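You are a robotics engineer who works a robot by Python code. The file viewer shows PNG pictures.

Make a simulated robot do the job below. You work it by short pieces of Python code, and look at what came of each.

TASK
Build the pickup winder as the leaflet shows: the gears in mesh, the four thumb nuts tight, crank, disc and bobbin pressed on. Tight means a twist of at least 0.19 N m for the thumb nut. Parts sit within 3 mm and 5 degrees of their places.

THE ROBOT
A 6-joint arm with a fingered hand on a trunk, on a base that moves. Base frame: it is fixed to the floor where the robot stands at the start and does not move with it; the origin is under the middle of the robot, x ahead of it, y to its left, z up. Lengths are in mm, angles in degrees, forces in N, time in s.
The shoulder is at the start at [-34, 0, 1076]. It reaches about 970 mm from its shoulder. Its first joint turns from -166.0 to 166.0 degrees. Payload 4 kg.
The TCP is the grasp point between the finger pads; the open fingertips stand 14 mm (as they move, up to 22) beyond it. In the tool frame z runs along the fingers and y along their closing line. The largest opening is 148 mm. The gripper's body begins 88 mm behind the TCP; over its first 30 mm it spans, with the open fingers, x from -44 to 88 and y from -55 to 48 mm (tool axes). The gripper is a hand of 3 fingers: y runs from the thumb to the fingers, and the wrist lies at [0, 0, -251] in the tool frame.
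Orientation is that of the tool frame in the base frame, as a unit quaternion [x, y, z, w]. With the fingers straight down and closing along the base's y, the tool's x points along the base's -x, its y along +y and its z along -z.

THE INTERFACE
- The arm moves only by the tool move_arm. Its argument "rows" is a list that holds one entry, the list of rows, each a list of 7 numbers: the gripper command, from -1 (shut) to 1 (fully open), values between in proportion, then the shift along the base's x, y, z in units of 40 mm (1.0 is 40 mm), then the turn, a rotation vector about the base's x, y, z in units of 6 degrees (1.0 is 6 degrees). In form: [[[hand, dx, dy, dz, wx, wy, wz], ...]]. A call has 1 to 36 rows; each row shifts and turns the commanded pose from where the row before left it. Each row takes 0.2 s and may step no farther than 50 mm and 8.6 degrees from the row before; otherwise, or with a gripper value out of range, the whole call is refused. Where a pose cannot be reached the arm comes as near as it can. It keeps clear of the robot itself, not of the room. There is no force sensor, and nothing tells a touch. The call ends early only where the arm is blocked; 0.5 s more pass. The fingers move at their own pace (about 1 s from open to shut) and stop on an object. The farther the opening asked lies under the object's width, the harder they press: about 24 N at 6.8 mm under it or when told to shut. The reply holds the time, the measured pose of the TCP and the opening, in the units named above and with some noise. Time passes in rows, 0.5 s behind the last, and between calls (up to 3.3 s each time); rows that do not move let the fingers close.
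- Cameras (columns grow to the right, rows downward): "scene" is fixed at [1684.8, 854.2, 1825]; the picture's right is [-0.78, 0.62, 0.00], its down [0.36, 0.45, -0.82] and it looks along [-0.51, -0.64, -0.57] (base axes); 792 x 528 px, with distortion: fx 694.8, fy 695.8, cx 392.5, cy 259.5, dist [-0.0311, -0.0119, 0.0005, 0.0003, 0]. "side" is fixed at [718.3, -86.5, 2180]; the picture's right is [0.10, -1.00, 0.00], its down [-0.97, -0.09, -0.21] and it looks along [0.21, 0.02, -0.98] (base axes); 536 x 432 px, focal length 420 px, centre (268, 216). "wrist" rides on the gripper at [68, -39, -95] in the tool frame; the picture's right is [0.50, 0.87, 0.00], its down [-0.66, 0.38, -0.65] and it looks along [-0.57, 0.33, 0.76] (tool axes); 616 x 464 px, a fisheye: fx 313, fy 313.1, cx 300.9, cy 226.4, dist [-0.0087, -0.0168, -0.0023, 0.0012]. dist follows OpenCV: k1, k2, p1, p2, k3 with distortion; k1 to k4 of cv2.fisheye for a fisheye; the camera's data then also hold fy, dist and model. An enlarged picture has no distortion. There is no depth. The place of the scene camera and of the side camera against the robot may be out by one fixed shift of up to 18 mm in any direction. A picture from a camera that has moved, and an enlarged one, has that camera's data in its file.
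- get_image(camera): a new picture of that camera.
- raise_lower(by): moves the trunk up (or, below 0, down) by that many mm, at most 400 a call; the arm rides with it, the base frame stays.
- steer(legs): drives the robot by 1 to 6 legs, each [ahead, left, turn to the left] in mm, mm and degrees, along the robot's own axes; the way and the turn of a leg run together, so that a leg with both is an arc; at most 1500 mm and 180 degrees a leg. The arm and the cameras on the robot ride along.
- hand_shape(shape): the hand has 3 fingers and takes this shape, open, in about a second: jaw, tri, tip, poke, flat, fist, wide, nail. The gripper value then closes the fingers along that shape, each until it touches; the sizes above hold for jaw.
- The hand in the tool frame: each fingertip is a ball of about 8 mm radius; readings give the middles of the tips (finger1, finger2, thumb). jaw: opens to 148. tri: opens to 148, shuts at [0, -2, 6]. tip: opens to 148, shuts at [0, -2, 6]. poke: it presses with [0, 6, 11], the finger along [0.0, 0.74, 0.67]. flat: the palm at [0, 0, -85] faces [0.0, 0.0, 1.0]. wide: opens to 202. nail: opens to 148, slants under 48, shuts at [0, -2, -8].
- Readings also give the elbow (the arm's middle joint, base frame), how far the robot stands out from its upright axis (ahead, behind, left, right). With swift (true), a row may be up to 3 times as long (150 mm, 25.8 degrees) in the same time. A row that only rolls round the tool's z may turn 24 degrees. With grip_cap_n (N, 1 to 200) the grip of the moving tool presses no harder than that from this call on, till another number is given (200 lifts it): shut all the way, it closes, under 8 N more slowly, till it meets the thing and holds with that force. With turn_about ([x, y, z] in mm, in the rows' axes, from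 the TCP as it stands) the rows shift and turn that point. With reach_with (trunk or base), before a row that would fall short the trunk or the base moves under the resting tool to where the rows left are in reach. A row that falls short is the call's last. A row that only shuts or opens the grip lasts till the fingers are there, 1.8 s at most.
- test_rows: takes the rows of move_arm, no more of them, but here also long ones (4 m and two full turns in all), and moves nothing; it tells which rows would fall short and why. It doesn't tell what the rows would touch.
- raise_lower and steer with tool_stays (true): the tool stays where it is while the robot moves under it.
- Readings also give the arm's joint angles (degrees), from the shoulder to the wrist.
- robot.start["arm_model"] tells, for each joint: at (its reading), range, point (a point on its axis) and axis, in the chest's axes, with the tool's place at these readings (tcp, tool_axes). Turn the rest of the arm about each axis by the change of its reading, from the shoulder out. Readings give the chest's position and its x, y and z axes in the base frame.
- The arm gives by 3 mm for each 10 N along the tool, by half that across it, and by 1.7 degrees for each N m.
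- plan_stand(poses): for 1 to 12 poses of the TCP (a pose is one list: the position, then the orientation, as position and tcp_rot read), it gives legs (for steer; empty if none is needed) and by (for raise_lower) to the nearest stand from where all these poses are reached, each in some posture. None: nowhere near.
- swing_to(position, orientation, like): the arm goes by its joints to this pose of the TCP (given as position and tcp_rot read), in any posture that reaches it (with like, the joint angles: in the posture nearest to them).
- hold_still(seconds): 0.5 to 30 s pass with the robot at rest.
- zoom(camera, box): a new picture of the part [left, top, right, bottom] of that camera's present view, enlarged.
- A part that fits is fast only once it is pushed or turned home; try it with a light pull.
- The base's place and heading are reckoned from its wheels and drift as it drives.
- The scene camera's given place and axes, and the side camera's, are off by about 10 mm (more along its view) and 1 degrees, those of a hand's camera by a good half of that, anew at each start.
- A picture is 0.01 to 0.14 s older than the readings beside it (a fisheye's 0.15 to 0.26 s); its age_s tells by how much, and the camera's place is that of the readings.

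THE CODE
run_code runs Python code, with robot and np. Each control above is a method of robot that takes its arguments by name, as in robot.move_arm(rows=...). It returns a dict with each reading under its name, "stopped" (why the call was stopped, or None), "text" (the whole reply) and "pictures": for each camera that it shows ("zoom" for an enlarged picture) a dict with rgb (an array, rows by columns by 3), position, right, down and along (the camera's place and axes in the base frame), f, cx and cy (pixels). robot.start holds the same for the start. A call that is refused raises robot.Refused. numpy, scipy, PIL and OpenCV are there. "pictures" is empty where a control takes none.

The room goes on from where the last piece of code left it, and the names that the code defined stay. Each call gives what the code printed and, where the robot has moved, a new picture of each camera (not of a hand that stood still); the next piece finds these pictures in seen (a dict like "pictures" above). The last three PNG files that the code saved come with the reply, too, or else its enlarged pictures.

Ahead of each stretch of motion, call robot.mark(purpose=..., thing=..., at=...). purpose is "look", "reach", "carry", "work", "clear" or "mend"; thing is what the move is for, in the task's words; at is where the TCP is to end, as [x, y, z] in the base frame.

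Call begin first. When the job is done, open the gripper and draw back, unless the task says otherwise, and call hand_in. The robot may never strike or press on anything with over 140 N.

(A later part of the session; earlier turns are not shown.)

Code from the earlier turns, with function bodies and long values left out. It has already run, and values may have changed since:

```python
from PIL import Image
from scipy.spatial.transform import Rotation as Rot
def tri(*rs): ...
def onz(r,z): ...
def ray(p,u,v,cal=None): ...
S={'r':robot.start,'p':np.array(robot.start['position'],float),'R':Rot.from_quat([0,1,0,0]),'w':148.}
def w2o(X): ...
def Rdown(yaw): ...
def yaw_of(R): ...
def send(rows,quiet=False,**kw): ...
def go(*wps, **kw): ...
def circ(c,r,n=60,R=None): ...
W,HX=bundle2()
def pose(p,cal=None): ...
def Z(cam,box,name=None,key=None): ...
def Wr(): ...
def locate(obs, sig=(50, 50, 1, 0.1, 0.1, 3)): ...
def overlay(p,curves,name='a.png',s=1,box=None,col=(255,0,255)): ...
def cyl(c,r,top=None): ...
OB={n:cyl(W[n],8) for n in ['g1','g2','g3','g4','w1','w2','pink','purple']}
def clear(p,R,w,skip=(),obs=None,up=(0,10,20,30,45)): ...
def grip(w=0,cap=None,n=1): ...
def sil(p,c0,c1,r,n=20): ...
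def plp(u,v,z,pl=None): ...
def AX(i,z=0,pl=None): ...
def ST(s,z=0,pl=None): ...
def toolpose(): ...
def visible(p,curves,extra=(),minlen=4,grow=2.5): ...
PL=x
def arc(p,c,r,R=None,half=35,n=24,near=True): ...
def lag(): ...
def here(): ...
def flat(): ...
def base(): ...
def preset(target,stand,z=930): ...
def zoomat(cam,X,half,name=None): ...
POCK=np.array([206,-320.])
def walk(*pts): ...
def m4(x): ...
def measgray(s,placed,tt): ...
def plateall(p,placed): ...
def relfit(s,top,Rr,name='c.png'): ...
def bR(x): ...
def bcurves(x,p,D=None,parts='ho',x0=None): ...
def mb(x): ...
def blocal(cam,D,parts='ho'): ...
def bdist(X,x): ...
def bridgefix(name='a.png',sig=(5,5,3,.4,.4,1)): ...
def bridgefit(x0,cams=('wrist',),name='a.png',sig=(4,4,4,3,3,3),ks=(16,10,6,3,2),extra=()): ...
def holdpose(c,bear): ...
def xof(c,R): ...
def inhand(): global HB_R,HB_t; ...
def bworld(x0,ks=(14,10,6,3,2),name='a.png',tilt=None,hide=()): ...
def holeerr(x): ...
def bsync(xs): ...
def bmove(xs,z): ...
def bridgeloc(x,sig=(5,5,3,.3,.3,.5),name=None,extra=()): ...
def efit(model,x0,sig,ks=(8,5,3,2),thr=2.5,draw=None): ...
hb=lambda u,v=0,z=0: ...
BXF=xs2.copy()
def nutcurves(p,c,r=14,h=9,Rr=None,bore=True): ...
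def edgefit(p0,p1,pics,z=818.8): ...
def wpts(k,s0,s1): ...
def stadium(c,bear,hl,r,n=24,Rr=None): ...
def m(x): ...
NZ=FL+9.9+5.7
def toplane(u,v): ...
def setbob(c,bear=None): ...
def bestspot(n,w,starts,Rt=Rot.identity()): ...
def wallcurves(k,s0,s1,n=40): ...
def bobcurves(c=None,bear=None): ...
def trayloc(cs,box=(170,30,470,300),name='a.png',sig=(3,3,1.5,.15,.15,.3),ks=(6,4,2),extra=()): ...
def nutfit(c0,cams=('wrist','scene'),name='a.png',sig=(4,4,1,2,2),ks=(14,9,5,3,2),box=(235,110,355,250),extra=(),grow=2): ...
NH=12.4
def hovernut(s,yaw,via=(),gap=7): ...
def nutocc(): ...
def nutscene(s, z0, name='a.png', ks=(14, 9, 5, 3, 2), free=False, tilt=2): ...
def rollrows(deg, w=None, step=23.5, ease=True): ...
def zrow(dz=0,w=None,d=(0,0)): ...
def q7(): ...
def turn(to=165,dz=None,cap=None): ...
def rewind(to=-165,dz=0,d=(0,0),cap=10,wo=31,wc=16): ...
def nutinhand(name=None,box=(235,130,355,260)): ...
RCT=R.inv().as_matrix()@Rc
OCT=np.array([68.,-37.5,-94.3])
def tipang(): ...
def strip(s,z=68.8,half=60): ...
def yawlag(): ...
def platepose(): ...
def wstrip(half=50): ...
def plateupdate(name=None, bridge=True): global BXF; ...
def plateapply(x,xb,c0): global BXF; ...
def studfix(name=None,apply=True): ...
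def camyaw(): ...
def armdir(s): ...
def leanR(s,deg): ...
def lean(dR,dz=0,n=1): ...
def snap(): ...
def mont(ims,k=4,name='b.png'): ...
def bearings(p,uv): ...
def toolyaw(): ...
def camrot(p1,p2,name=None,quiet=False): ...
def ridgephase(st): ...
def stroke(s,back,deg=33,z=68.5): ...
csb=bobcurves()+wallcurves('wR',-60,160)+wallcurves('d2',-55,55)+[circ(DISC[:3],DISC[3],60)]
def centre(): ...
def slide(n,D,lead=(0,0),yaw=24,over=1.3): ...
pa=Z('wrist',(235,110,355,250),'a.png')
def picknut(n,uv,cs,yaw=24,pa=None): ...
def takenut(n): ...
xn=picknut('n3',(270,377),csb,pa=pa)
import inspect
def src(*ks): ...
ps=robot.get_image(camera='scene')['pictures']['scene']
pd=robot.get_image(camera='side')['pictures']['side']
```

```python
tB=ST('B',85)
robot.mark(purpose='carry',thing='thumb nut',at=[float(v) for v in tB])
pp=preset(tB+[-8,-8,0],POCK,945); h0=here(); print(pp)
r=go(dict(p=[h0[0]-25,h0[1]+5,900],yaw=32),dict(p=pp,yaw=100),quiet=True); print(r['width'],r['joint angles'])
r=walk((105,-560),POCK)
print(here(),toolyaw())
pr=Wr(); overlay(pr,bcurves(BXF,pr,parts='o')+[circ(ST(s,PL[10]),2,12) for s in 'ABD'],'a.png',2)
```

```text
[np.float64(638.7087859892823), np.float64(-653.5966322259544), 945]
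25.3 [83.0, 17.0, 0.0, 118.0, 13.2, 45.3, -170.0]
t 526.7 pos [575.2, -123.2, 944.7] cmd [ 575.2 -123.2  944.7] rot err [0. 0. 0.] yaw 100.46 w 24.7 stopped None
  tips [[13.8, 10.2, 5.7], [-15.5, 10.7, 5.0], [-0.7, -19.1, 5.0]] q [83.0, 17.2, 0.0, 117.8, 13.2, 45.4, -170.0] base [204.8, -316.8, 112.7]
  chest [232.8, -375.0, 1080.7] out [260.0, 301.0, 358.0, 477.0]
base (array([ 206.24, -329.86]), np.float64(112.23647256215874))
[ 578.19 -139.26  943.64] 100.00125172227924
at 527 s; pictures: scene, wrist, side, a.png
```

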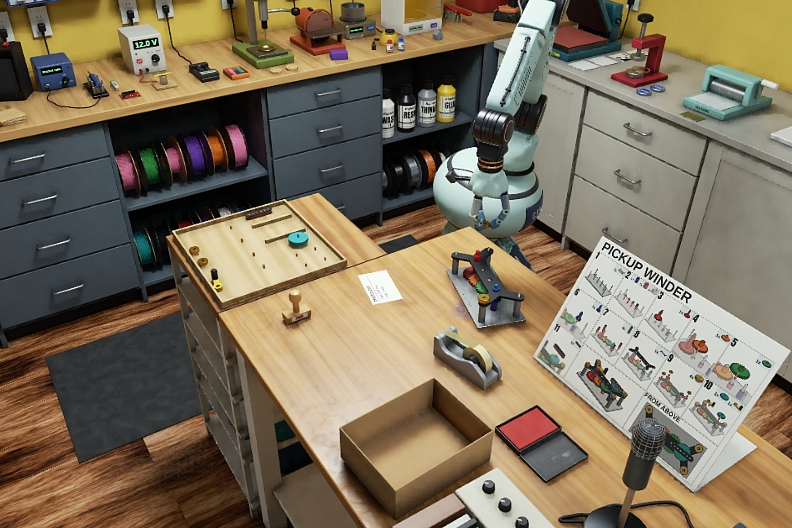

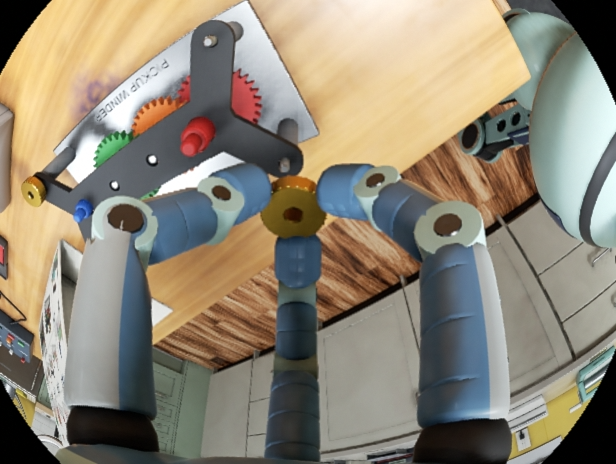

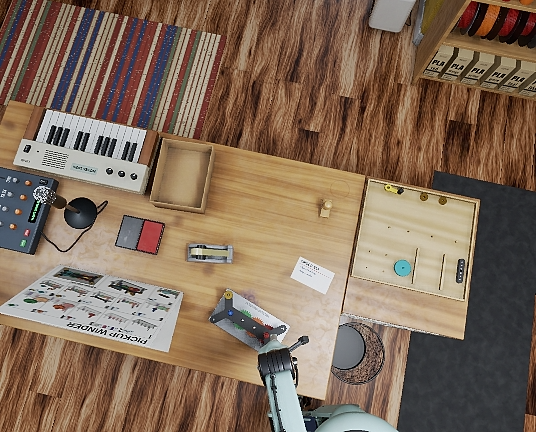

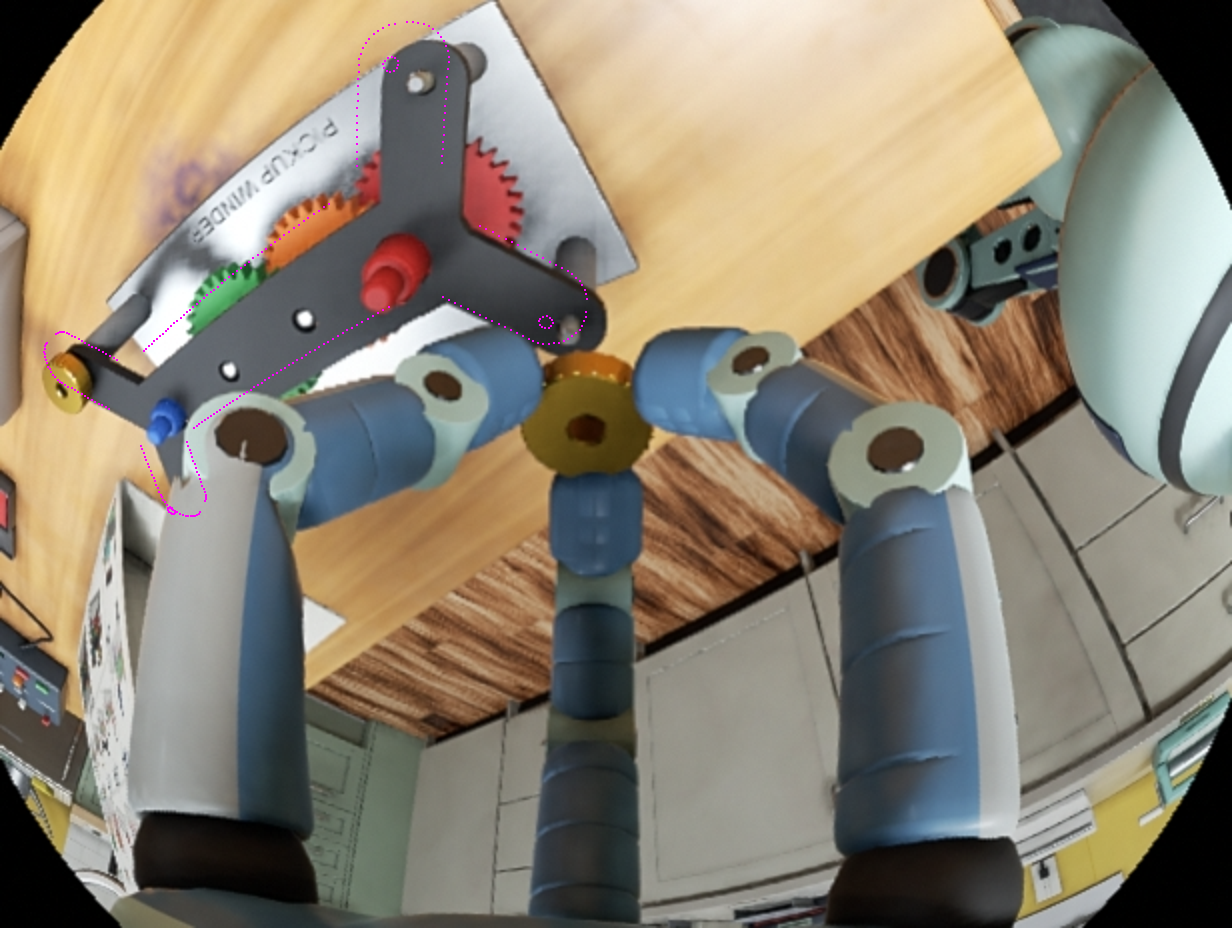

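```python
pr=Wr()
locate([(pr,ST('A',PL[10]),(209.5,41)),(pr,ST('B',PL[10]),(283,165.5)),(pr,AX(2,PL[9]),(152,159.5)),(pr,AX(3,PL[9]),(114.5,185)),(pr,ST('C',68.3),(30.5,195))],sig=(20,20,1.5,.15,.15,2)); flat()
bridgeloc(BXF,sig=(4,4,2,.15,.15,.5),extra=nutocc(),name='a.png')
t,R=toolpose()
xn=nutfit(t+R.apply([-1,-4,3.6]),sig=(3,3,2,4,4),box=(235,130,355,260),grow=0,name='b.png')
```

```text
corr [ 8.69 -0.16  0.74 -0.03  0.01 -0.58] res [[-2.4, 0.0], [1.2, 2.8], [0.3, -0.9], [0.1, -0.5], [-0.1, 0.0]]
reloc [ 0.21 -0.71  0.04  0.1  -0.05  0.21] inl 280/322 med 0.19 | WO rot [ 0.1  -0.05 -0.84] tcp world [ 587.1  -140.14  944.43] odom [575.2, -123.2, 944.7]
nut [ 589.7  -138.51  939.74    7.26   -6.57] inl 31/184 med 0.62 tool [-1.19 -2.92  4.63]
at 527 s; pictures: a.png, b.png
```

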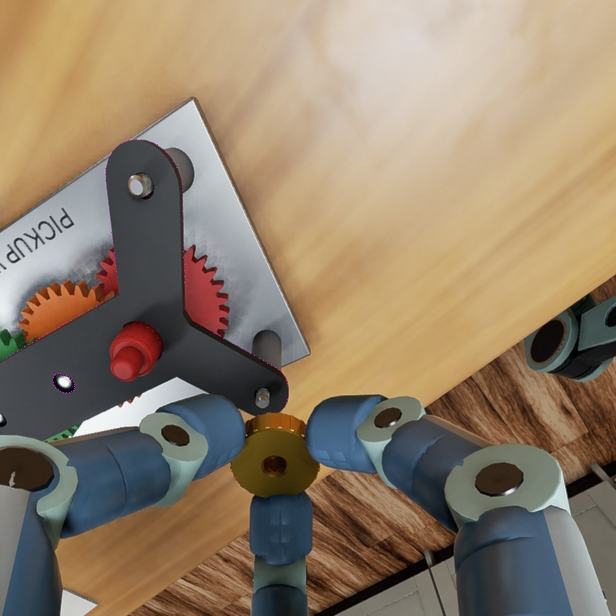

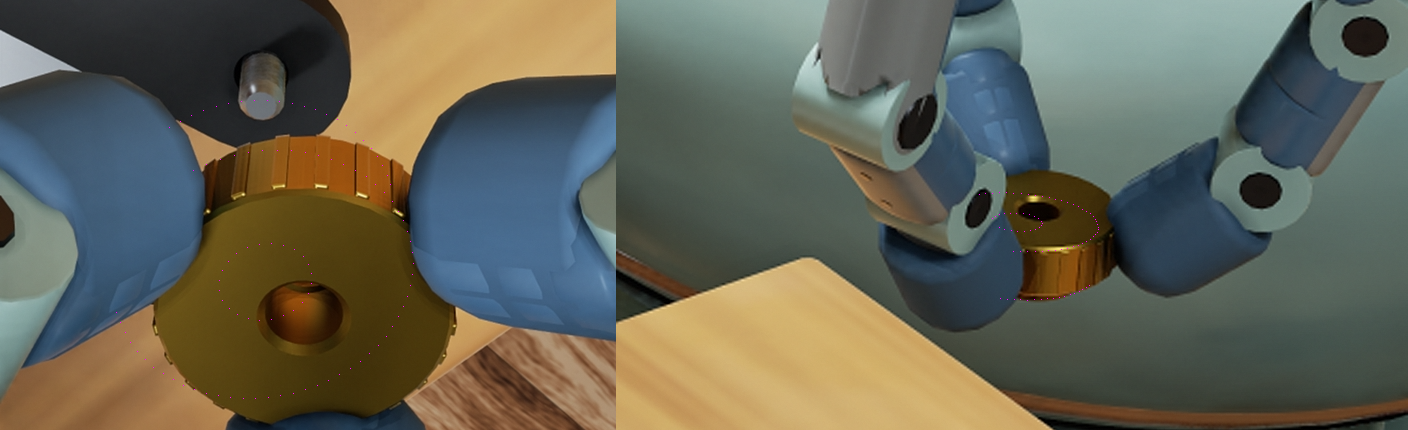

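```python
pa=Z('wrist',(235,130,355,260)); ps=zoomat('scene',t+R.apply([-1,-4,3.6]),13)
X,e=tri(ray(pa,304,409),ray(ps,424,257)); print(X,e,R.inv().apply(X-t))
xn=nutfit(X,sig=(2,2,2,4,4),box=(235,130,355,260),grow=0,name='b.png')
```

```text
[ 585.   -138.04  940.35] [0.06397327119276675, 0.06397327119294567] [-2.44  1.65  4.09]
nut [ 585.19 -138.21  940.45    1.     -0.1 ] inl 82/186 med 0.55 tool [-2.24  1.49  3.99]
at 527 s; pictures: b.png
```

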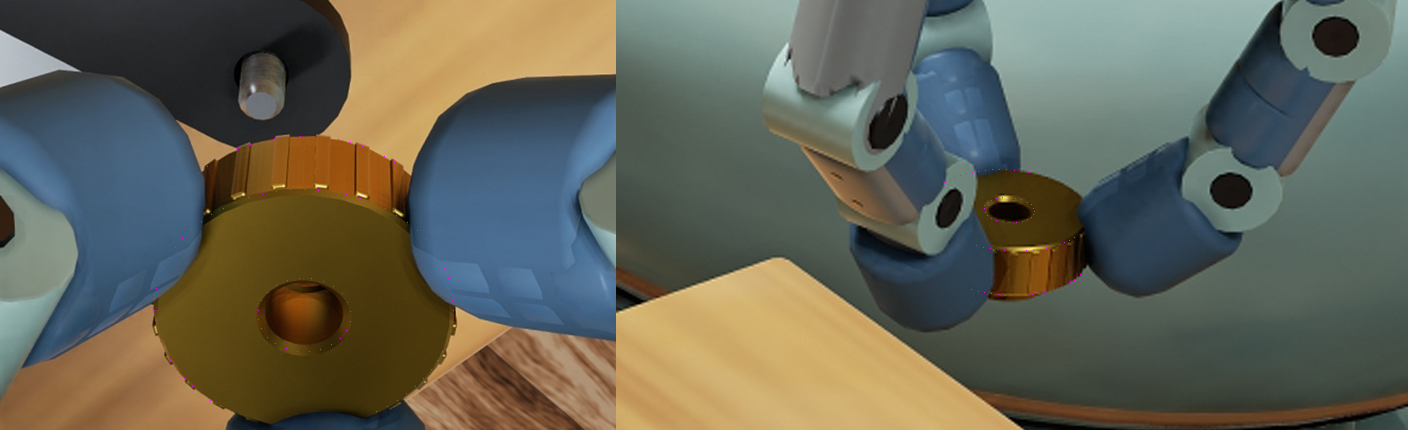

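```python
p=Z('wrist',(235,130,355,260)); o,Rc=pose(p); Rt=Rot.from_matrix(Rc@RCT.T); tt=o-Rt.apply(OCT)
print(tt,toolpose()[0],yaw_of(Rt),toolyaw(),Rt.inv().apply(xn[:3]-tt))
print(nutinhand('a.png'))
print(S['p'],S['r']['position'],OCT)
```

```text
[ 582.94 -139.57  943.49] [ 587.1  -140.14  944.43] 99.57264523558666 99.62852606069974 [-0.99 -2.49  2.99]
in hand [-1.22 -1.7   3.91] inl 31/121 med 0.81
[-1.22 -1.7   3.91]
[ 575.2 -123.2  944.7] [575.2, -123.2, 944.7] [ 68.  -37.5 -94.3]
at 527 s; pictures: a.png
```

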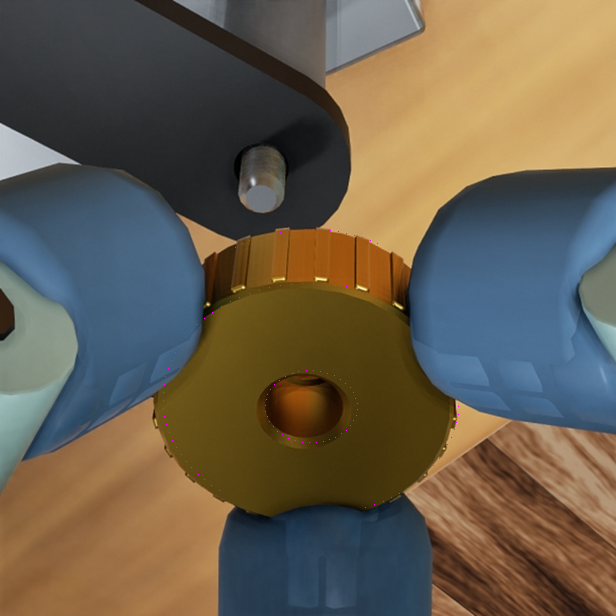

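```python
def camtool():
    p=Wr(); o,Rc=pose(p); Rt=Rot.from_matrix(Rc@RCT.T); return o-Rt.apply(OCT),Rt
def sync():
    ts=np.mean([camtool()[0] for _ in range(3)],0); S['p']=w2o(ts); S['r']=dict(S['r']); S['r']['position']=S['p'].tolist(); print('sync',ts)
sync()
NT=np.array([-1,-2.45,3.3])
r=hovernut('B',100)
bridgeloc(BXF,sig=(3,3,2,.15,.15,.3),extra=nutocc(),name='a.png')
t,R=toolpose(); xn=nutfit(t+R.apply(NT),sig=(2,2,2,4,4),box=(235,130,355,260),grow=0,name='b.png'); print('nut-stud',xn[:3]-ST('B',0))
```

```text
sync [ 582.94 -139.57  943.49]
24.7 [[13.8, 10.2, 5.7], [-15.5, 10.7, 5.0], [0.9, -19.3, 4.8]] [79.9, 21.8, 0.0, 118.8, 14.8, 39.5, -169.5] [ 1.95 -1.91  0.49]
reloc [ 0.24  2.96  0.47  0.13 -0.04 -0.03] inl 263/295 med 0.18 | WO rot [ 0.13 -0.04 -0.87] tcp world [ 580.46 -121.98  902.69] odom [568.1, -108.1, 902.5]
nut [ 581.43 -121.1   900.41   -1.43   -3.01] inl 93/187 med 0.67 tool [-0.71 -1.14  2.26]
nut-stud [ 0.9   0.49 88.57]
at 529 s; pictures: scene, wrist, side, a.png, b.png
```

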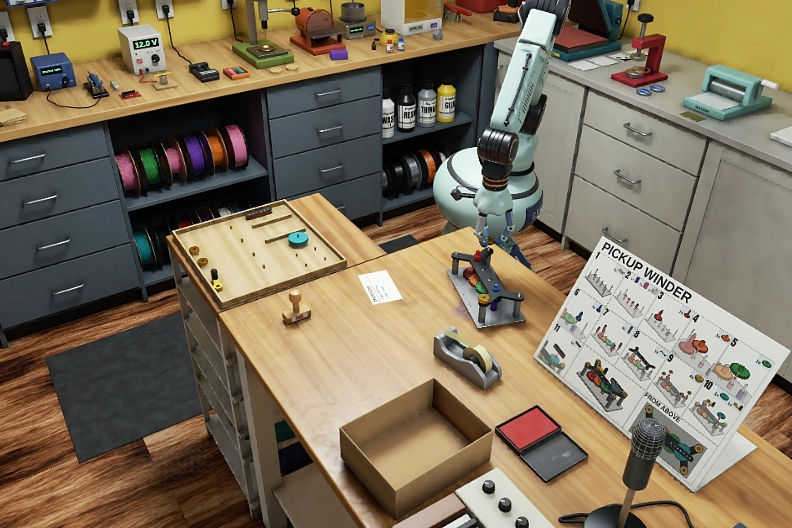

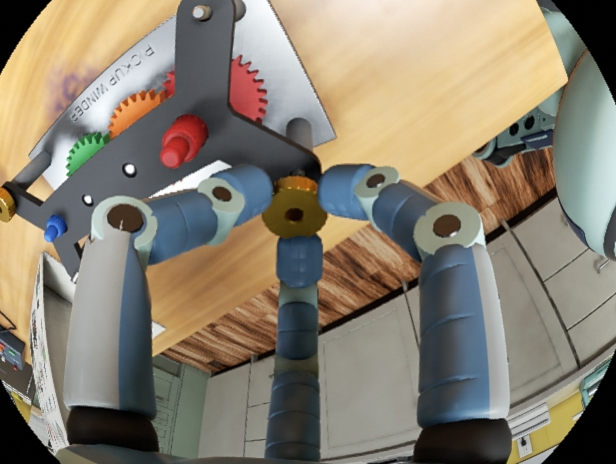

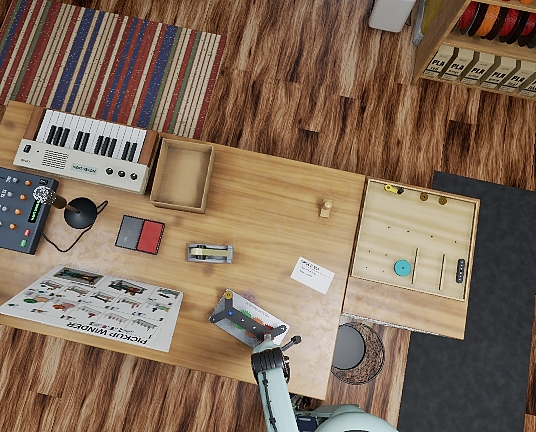

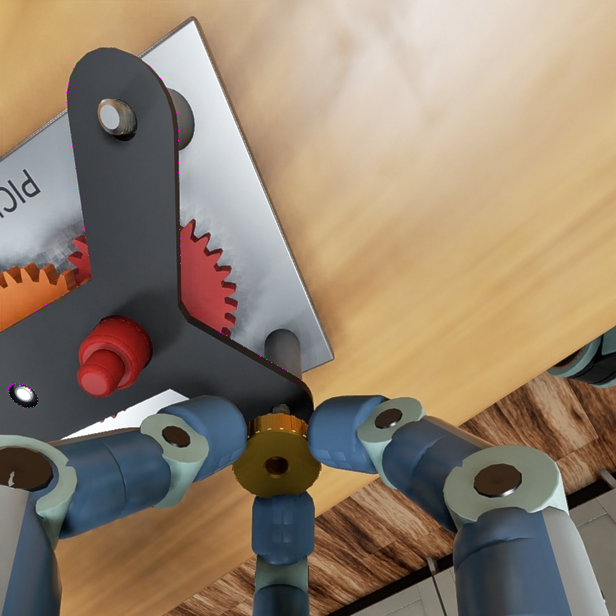

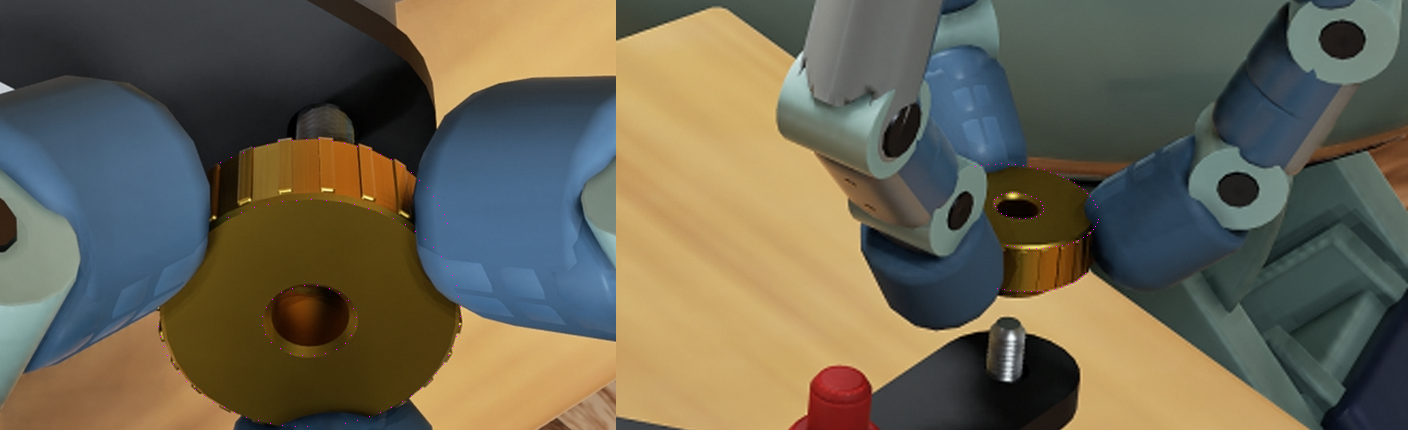

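```python
def nutstud(s,name='b.png'):
    t,R=toolpose(); c0=t+R.apply(NT); pw=Z('wrist',(235,130,355,260)); ps=zoomat('scene',(c0+ST(s,62))/2,14)
    occ=[[*(c0+[8*np.cos(a),8*np.sin(a),-4]),7] for a in np.linspace(0,6.28,10)]
    Ln=[(p,C-c0) for p in(pw,ps) for C in visible(p,[circ(c0,13,70),circ(c0,4.05,24),arc(p,c0-[0,0,8.3],13.05,None,70,30)],grow=0)]
    Ls=[(p,C) for p in(pw,ps) for C in visible(p,sil(p,ST(s,57),ST(s,63),2.9,10)+[arc(p,ST(s,PL[10]),1.9,None,70,12,near=False)],occ if p is pw else (),grow=0)]
    def m(x): Rr=Rot.from_rotvec(np.radians([x[3],x[4],0])); return [(p,x[:3]+Rr.apply(Q)) for p,Q in Ln]+[(p,C+[x[5],x[6],0]) for p,C in Ls]
    x,q=efit(m,[*c0,0,0,0,0],(2,2,2,3,3,1,1),ks=(14,9,5,3,2)); b=x[:3]-Rot.from_rotvec(np.radians([x[3],x[4],0])).apply([0,0,NH]); e=b-ST(s,0)-[x[5],x[6],0]
    print('nut',x.round(2),q,'tool',R.inv().apply(x[:3]-t),'bottom-stud',e,'top',x[2]-PL[3])
    if name: Image.fromarray(np.hstack([np.array(overlay(p,[C for q_,C in m(x) if q_ is p],None))[(p['rgb'].shape[0]-480)//2:][:480] for p in(pw,ps)])).save(name)
    return x,e
x,e=nutstud('B')
print(camtool()[0],here())
```

```text
nut [ 581.43 -121.15  900.41   -1.15   -2.84   -0.05    0.05] inl 117/219 med 0.56 tool [-0.66 -1.13  2.26] bottom-stud [ 1.56  0.14 76.19] top 88.57272680979145
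[ 579.13 -121.66  901.79] [ 580.46 -121.98  902.69]
at 529 s; pictures: b.png
```

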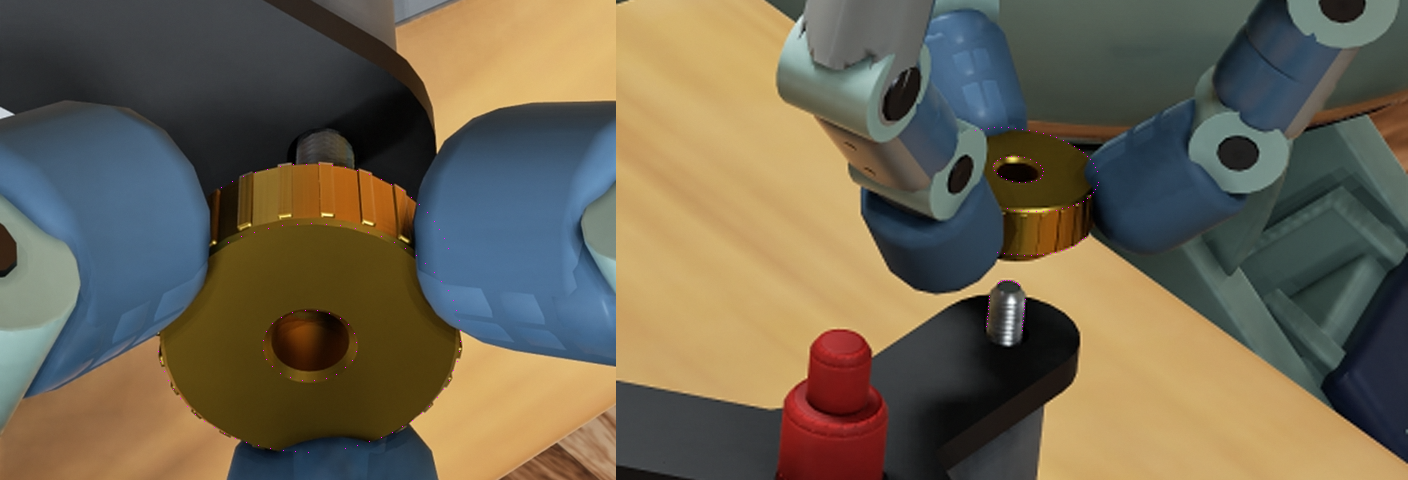

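```python
robot.mark(purpose='carry',thing='thumb nut',at=[float(v) for v in ST('B',76)])
l0=lag()
r=go(dict(d=[-1.1,-0.3,-7],n=2),dict(d=[0,0,-5],n=2),dict(d=[0,0,-3.7],n=2),dict(n=3),quiet=True); print(r['width'],r['fingertips'],l0,lag(),here(),camtool()[0])
nutscene('B',73,'a.png'); mont([snap()],1)
```

```text
25.0 [[13.2, 9.8, 5.2], [-15.9, 10.7, 5.7], [0.5, -19.3, 5.6]] [ 1.95 -1.91  0.49] [ 2.45 -1.59  0.39] [ 579.86 -121.97  886.89] [ 577.44 -122.51  885.15]
nut B top 72.52 [-0.07  0.1 ] [-0.8 -1.5] inl 63/94 med 0.46
at 531 s; pictures: scene, wrist, side, a.png, b.png
```

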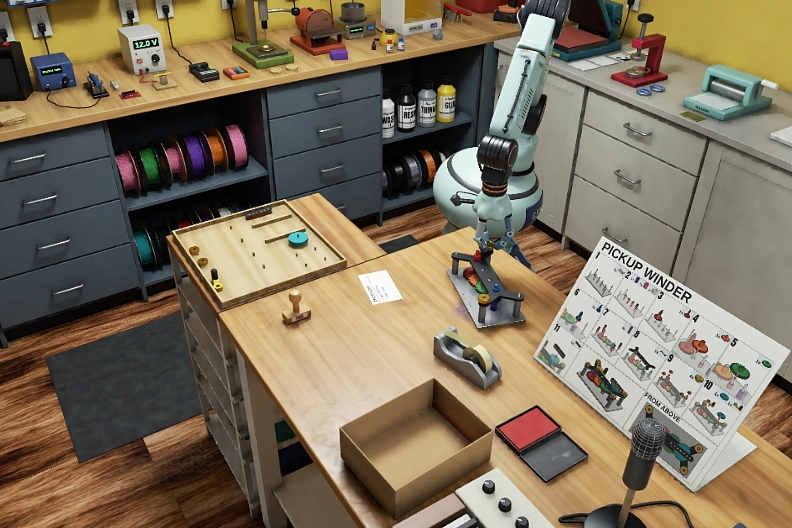

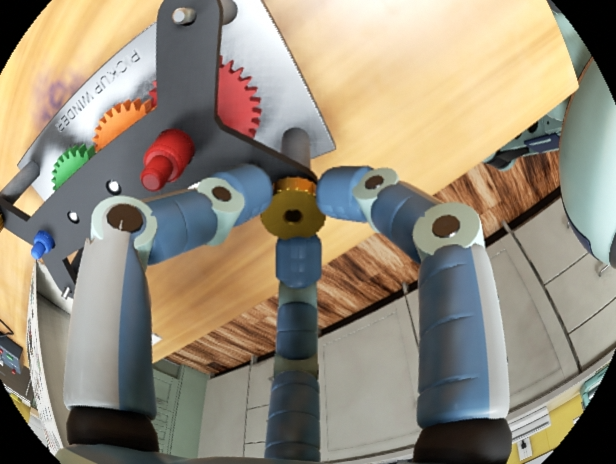

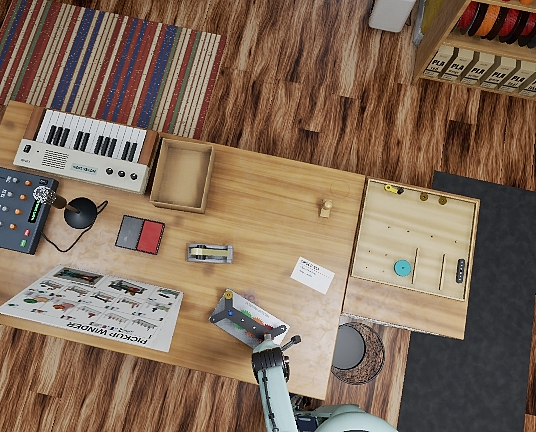

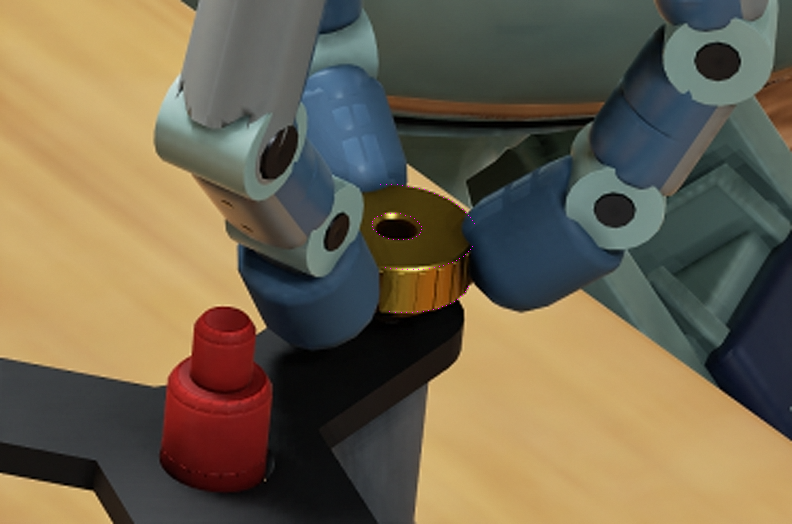

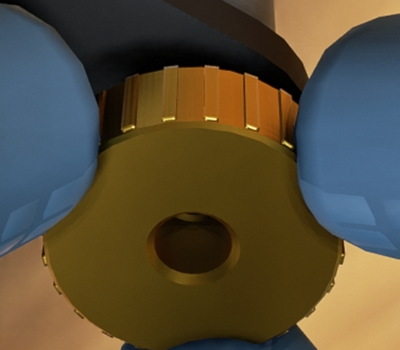

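```python
g=robot.get_image(camera='wrist'); print(g['text'][:1500]); print(g.keys()); print(S['r']['text'][:1500]); print(S['p']); print(camtool()[0],w2o(camtool()[0]))
```

```text
taken
dict_keys(['stopped', 'text', 'taken', 'pictures'])
time_s: 531.0
position: [567.5, -108.1, 886.7]
tcp_rot: [0.772, -0.636, -0.002, 0.008]
width: 25.0
shape: jaw
fingertips: [[13.2, 9.8, 5.2], [-15.9, 10.7, 5.7], [0.5, -19.3, 5.6]]
joint angles: [79.6, 23.5, 0.0, 119.5, 15.6, 37.2, -170.3]
elbow: [356.8, -195.8, 1392.9]
joints allow a turn about the tool's z of: [340.0, 0.0]
trunk travel left (down, up): [-228.0, 88.0]
robot x, y, heading: [204.9, -316.5, 112.7]
stands out: [260.0, 301.0, 358.0, 477.0]
chest position: [232.9, -374.9, 1080.7]
chest axes: [[-0.3833, 0.9084, -0.167], [-0.9213, -0.3888, 0.0001], [-0.0649, 0.1539, 0.986]]
[ 565.05 -106.51  886.31]
[ 577.44 -122.51  885.15] [ 565.09 -108.67  884.96]
at 531 s; pictures: none, as the robot has not moved
```

```python
for i in range(2):
    r=robot.hold_still(seconds=0.5); S['r']=r; print(r['position'],r['joint angles'],r['robot x, y, heading'],w2o(camtool()[0]),lag(),r['fingertips'])
```

```text
[567.5, -108.1, 886.8] [79.6, 23.5, 0.0, 119.5, 15.6, 37.2, -170.3] [205.0, -316.5, 112.7] [ 565.02 -108.66  885.05] [ 2.45 -1.59  0.49] [[15.1, 10.1, 5.0], [-15.9, 10.7, 5.7], [0.5, -19.3, 5.6]]
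[567.5, -108.1, 886.8] [79.6, 23.5, 0.0, 119.5, 15.6, 37.2, -170.3] [205.0, -316.5, 112.7] [ 565.02 -108.66  885.05] [ 2.45 -1.59  0.49] [[15.1, 10.1, 5.0], [-15.9, 10.7, 5.7], [0.5, -19.3, 5.6]]
at 532 s; pictures: scene, wrist, side
```

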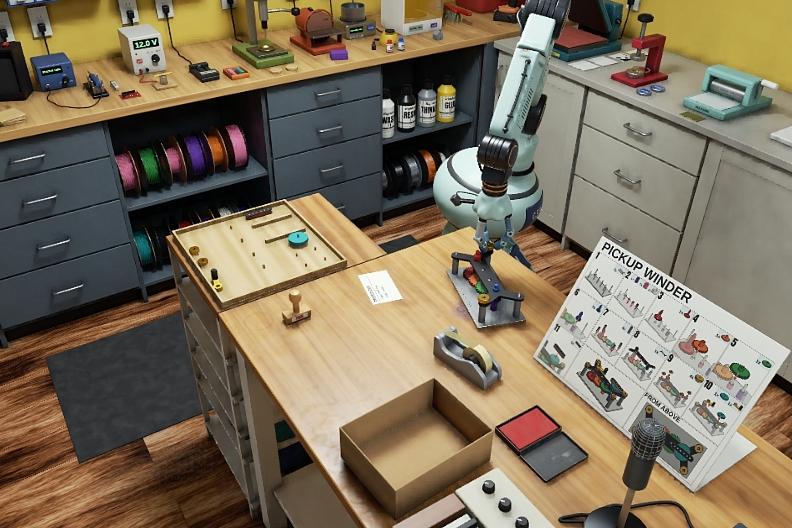

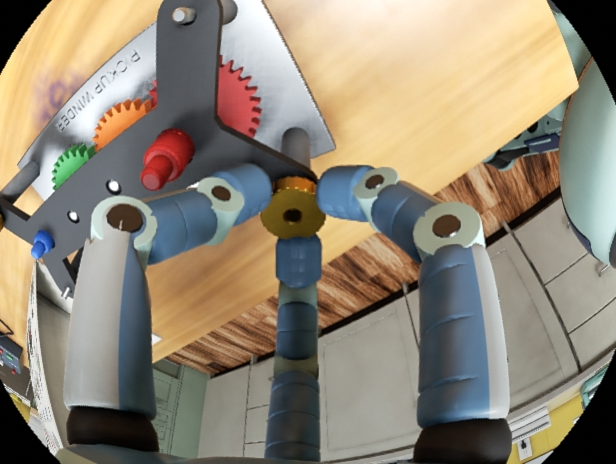

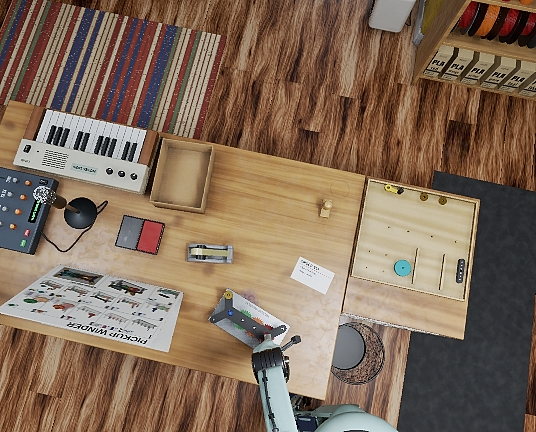

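```python
robot.mark(purpose='work',thing='thumb nut',at=[float(v) for v in ST('B',72)])
def rew(to=-165,dz=0,d=(0,0),up=6,cap=10,wo=31,wc=16):
    send(zrow(0,wo),quiet=True)
    send(zrow(up)+rollrows(to-q7())+zrow(dz-up,d=d)+zrow(0),quiet=True)
    return send(zrow(0,wc),quiet=True,grip_cap_n=cap)
r=turn(165,dz=-0.8); r=send(zrow(0),quiet=True)
print(r['width'],r['fingertips'],q7(),tipang(),lag()); z=nutscene('B',71.7,'a.png'); mont([snap()],1)
```

```text
25.1 [[14.5, 9.4, 6.1], [-15.3, 10.2, 5.3], [-0.4, -19.3, 5.5]] 165.5 (array([ 3. , -3.7, -1.2]), np.float64(-0.6), np.float64(18.3)) [ 1.85 -2.19 -0.23]
nut B top 71.46 [ 0.02 -0.02] [ 2.3 -0.1] inl 25/35 med 0.53
at 537 s; pictures: scene, wrist, side, a.png, b.png
```

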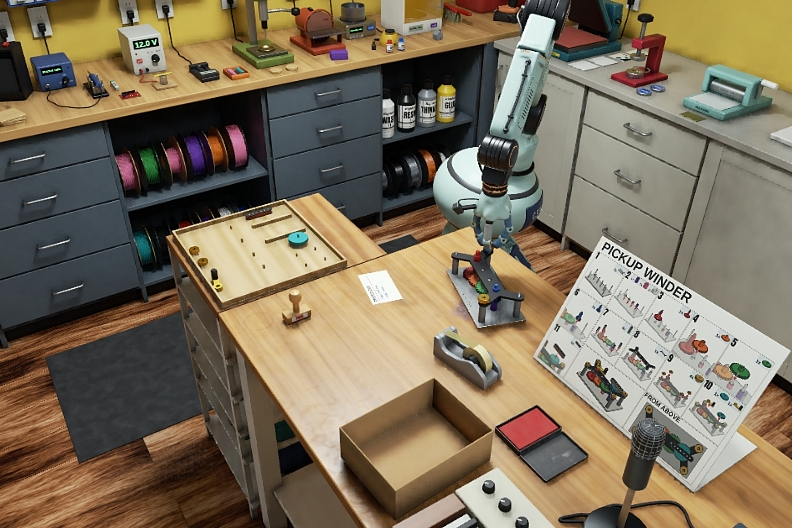

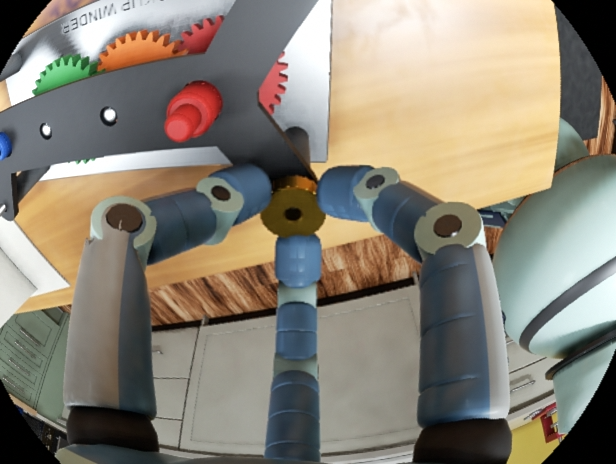

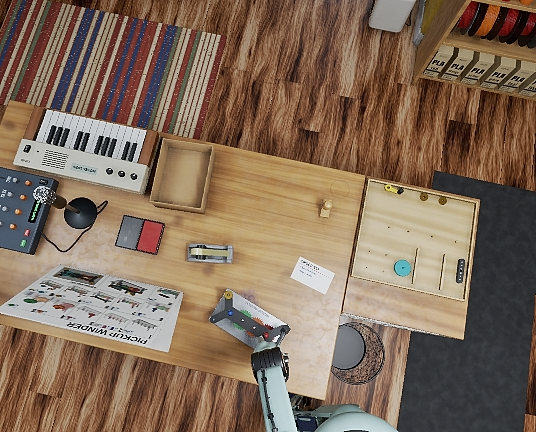

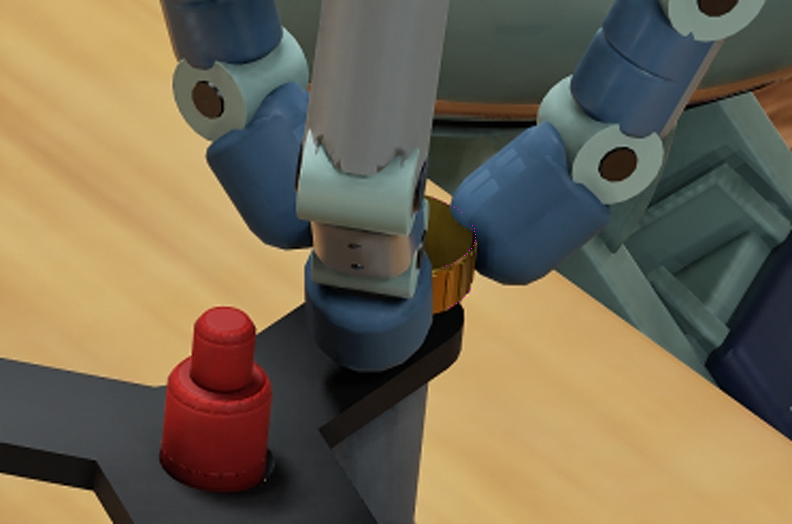

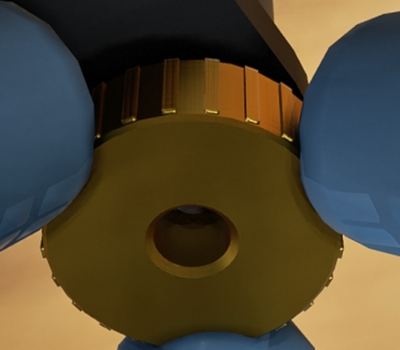

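```python
ims=[]
for k in range(2):
    r=rew(dz=-0.3); print(r['width'],q7(),tipang(),lag()); z=nutscene('B',71.5-0.92*k,None); ims.append(snap())
    r=turn(165,dz=-0.9); r=send(zrow(0),quiet=True); print(r['width'],q7(),tipang(),lag(),[t_[2] for t_ in r['fingertips']]); ims.append(snap())
z=nutscene('B',69.7,'a.png'); mont(ims,4); print(here()[2]-PL[3])
```

```text
23.9 -165.1 (array([ 0.2, -2.4,  0.9]), np.float64(-0.5), np.float64(18.7)) [ 1.55 -1.19 -0.43]
nut B top 71.57 [-0.05  0.06] [-1.2 -1.4] inl 68/93 med 0.38
23.6 164.4 (array([ 3. , -2.8,  0.9]), np.float64(0.4), np.float64(18.7)) [ 3.55 -2.19 -0.79] [4.9, 6.3, 4.9]
25.0 -164.8 (array([3.4, 0.9, 0. ]), np.float64(1.5), np.float64(18.9)) [ 2.75 -3.19 -1.19]
nut B top 70.55 [ 0. -0.] [-0.9 -0.7] inl 67/106 med 0.48
24.8 164.7 (array([ 3.4, -2.6,  0. ]), np.float64(0.3), np.float64(18.7)) [ 4.05 -0.69 -0.15] [6.0, 4.9, 5.3]
nut B top 69.56 [-0.02  0.03] [ 0.2 -0.2] inl 27/31 med 0.30
72.35005257934336
at 557 s; pictures: scene, wrist, side, a.png, b.png
```

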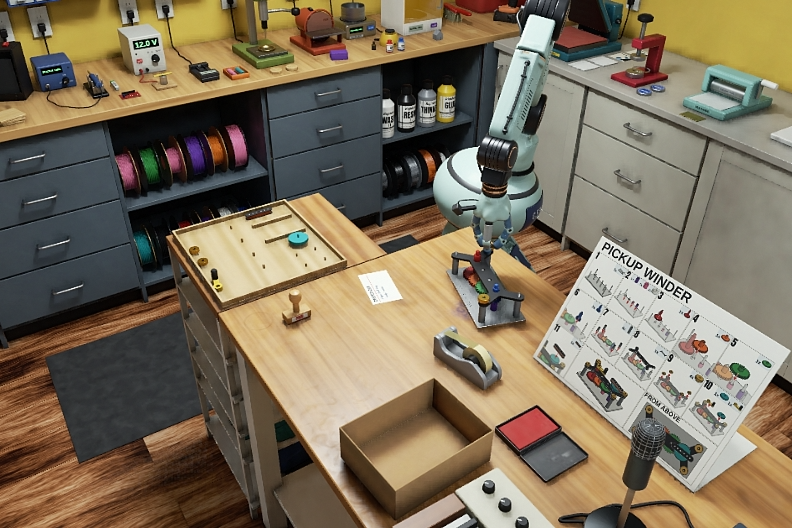

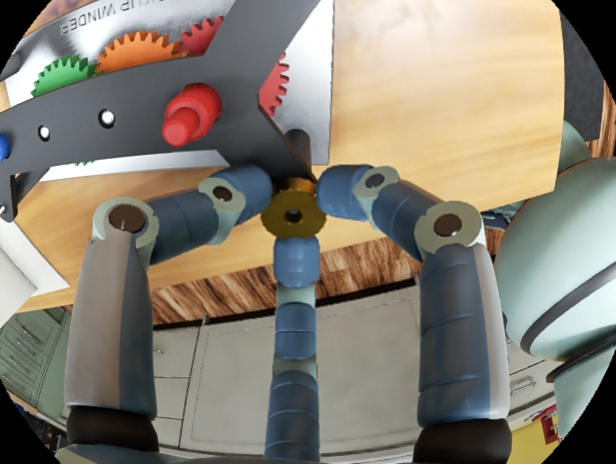

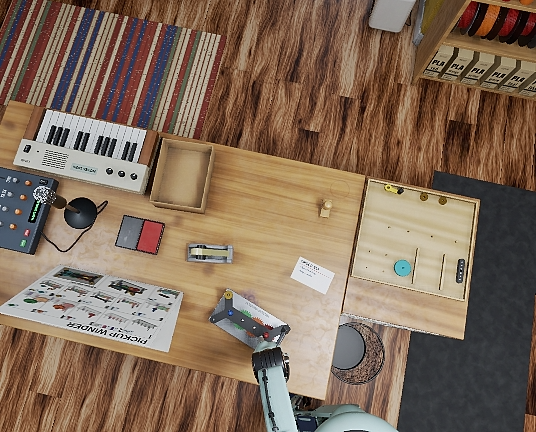

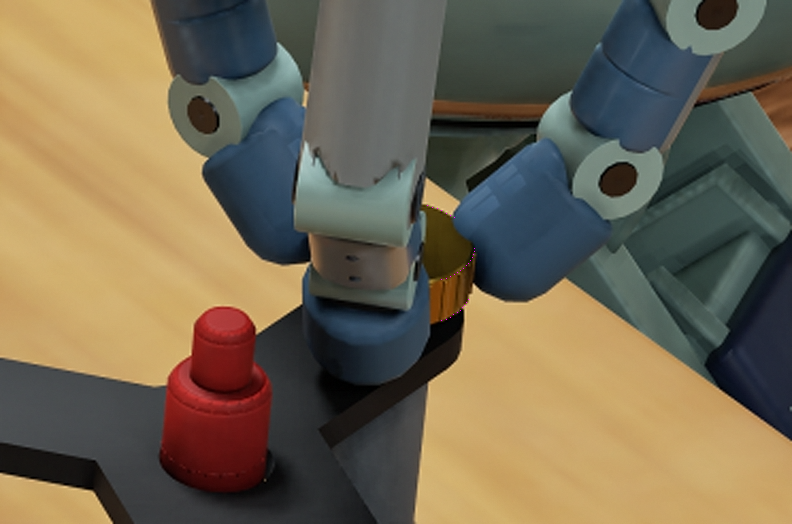

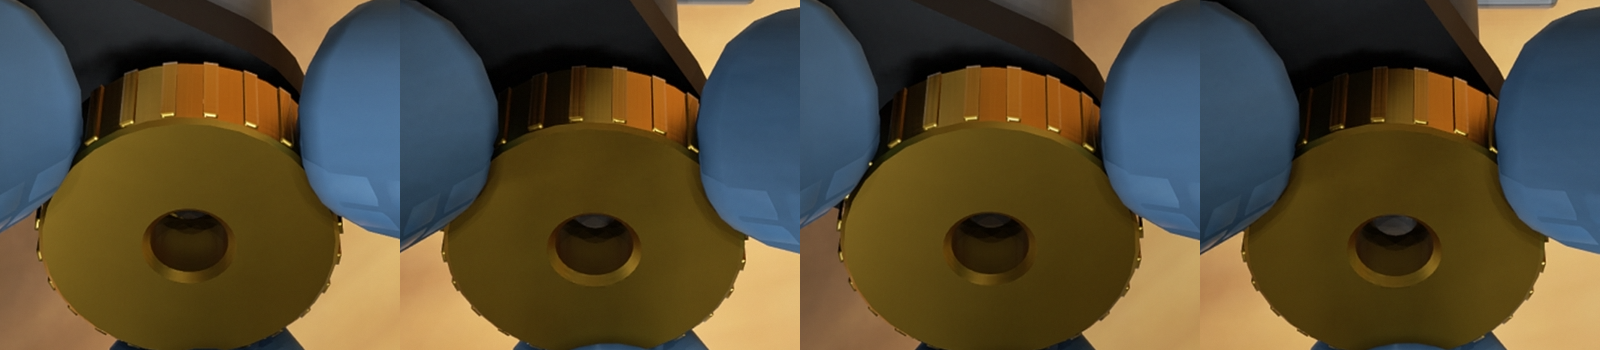

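```python
ims=[]
r=rew(dz=+0.3); print(r['width'],q7(),tipang(),lag()); z=nutscene('B',69.6,None); ims.append(snap())
r=send(rollrows(165-q7())+zrow(0),quiet=True); print(r['width'],q7(),tipang(),lag(),[t_[2] for t_ in r['fingertips']]); ims.append(snap())
z=nutscene('B',68.7,'a.png'); mont(ims,2); print(here()[2]-PL[3])
```

```text
22.1 -164.7 (array([-1.7, -3.3, -0.3]), np.float64(-1.8), np.float64(18.0)) [ 2.55 -1.29  0.65]
nut B top 69.72 [-0.02  0.04] [-0.9 -1.1] inl 62/82 med 0.50
21.9 164.3 (array([-1.8, -0.4, -0.3]), np.float64(-0.8), np.float64(17.7)) [ 2.55 -0.09  0.35] [5.1, 5.1, 5.6]
nut B top 68.59 [-0.  0.] [ 0.4 -0. ] inl 16/21 med 0.23
73.15005257934331
at 567 s; pictures: scene, wrist, side, a.png, b.png
```

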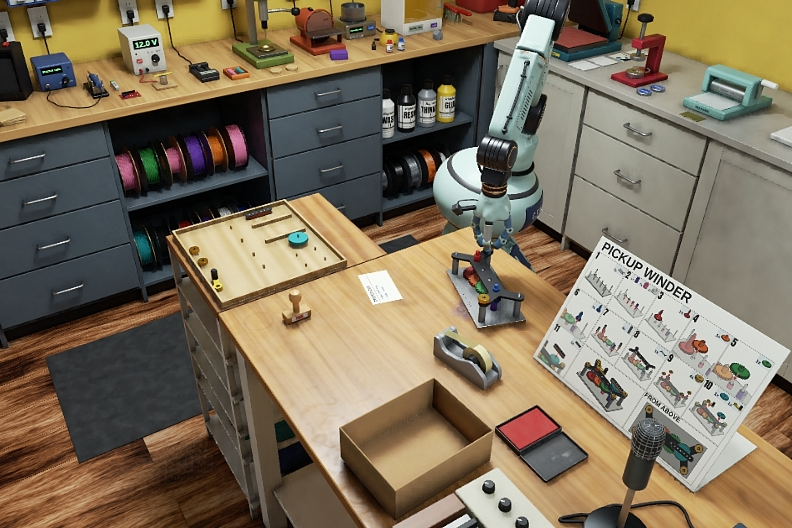

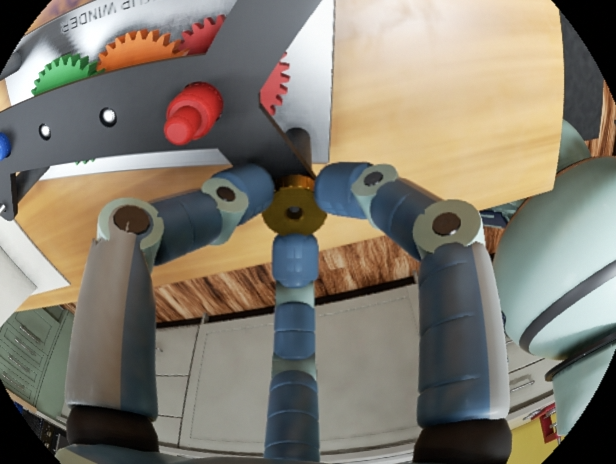

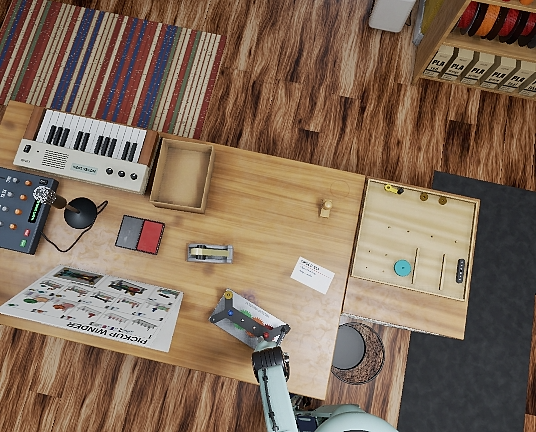

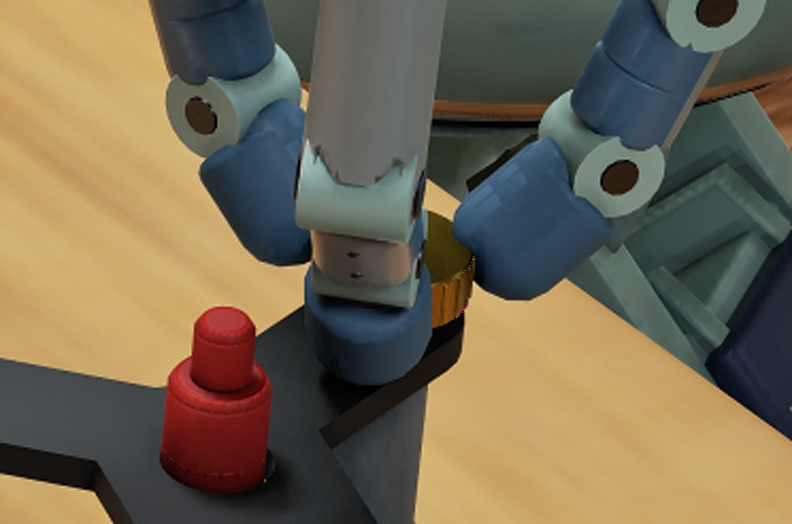

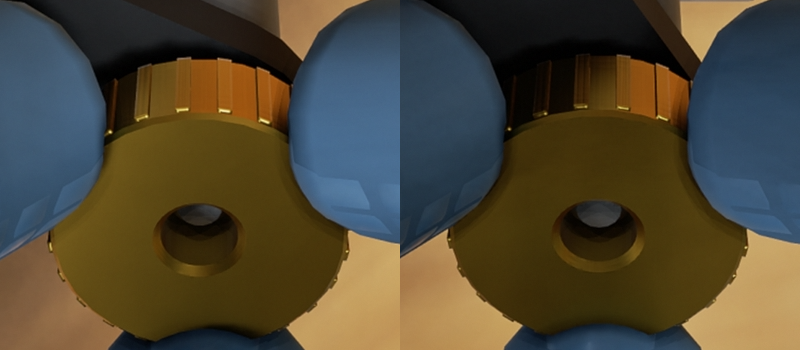

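```python
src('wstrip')
r=rew(dz=-0.3); print(r['width'],q7(),tipang(),lag()); z=nutscene('B',68.7,'a.png'); ims=[snap()]; mont(ims,1)
```

```text
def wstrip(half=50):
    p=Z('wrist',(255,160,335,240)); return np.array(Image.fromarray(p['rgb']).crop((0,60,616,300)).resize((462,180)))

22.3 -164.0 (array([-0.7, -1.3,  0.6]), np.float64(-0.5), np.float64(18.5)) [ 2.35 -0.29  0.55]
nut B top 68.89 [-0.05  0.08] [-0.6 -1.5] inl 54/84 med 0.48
at 573 s; pictures: scene, wrist, side, a.png, b.png
```

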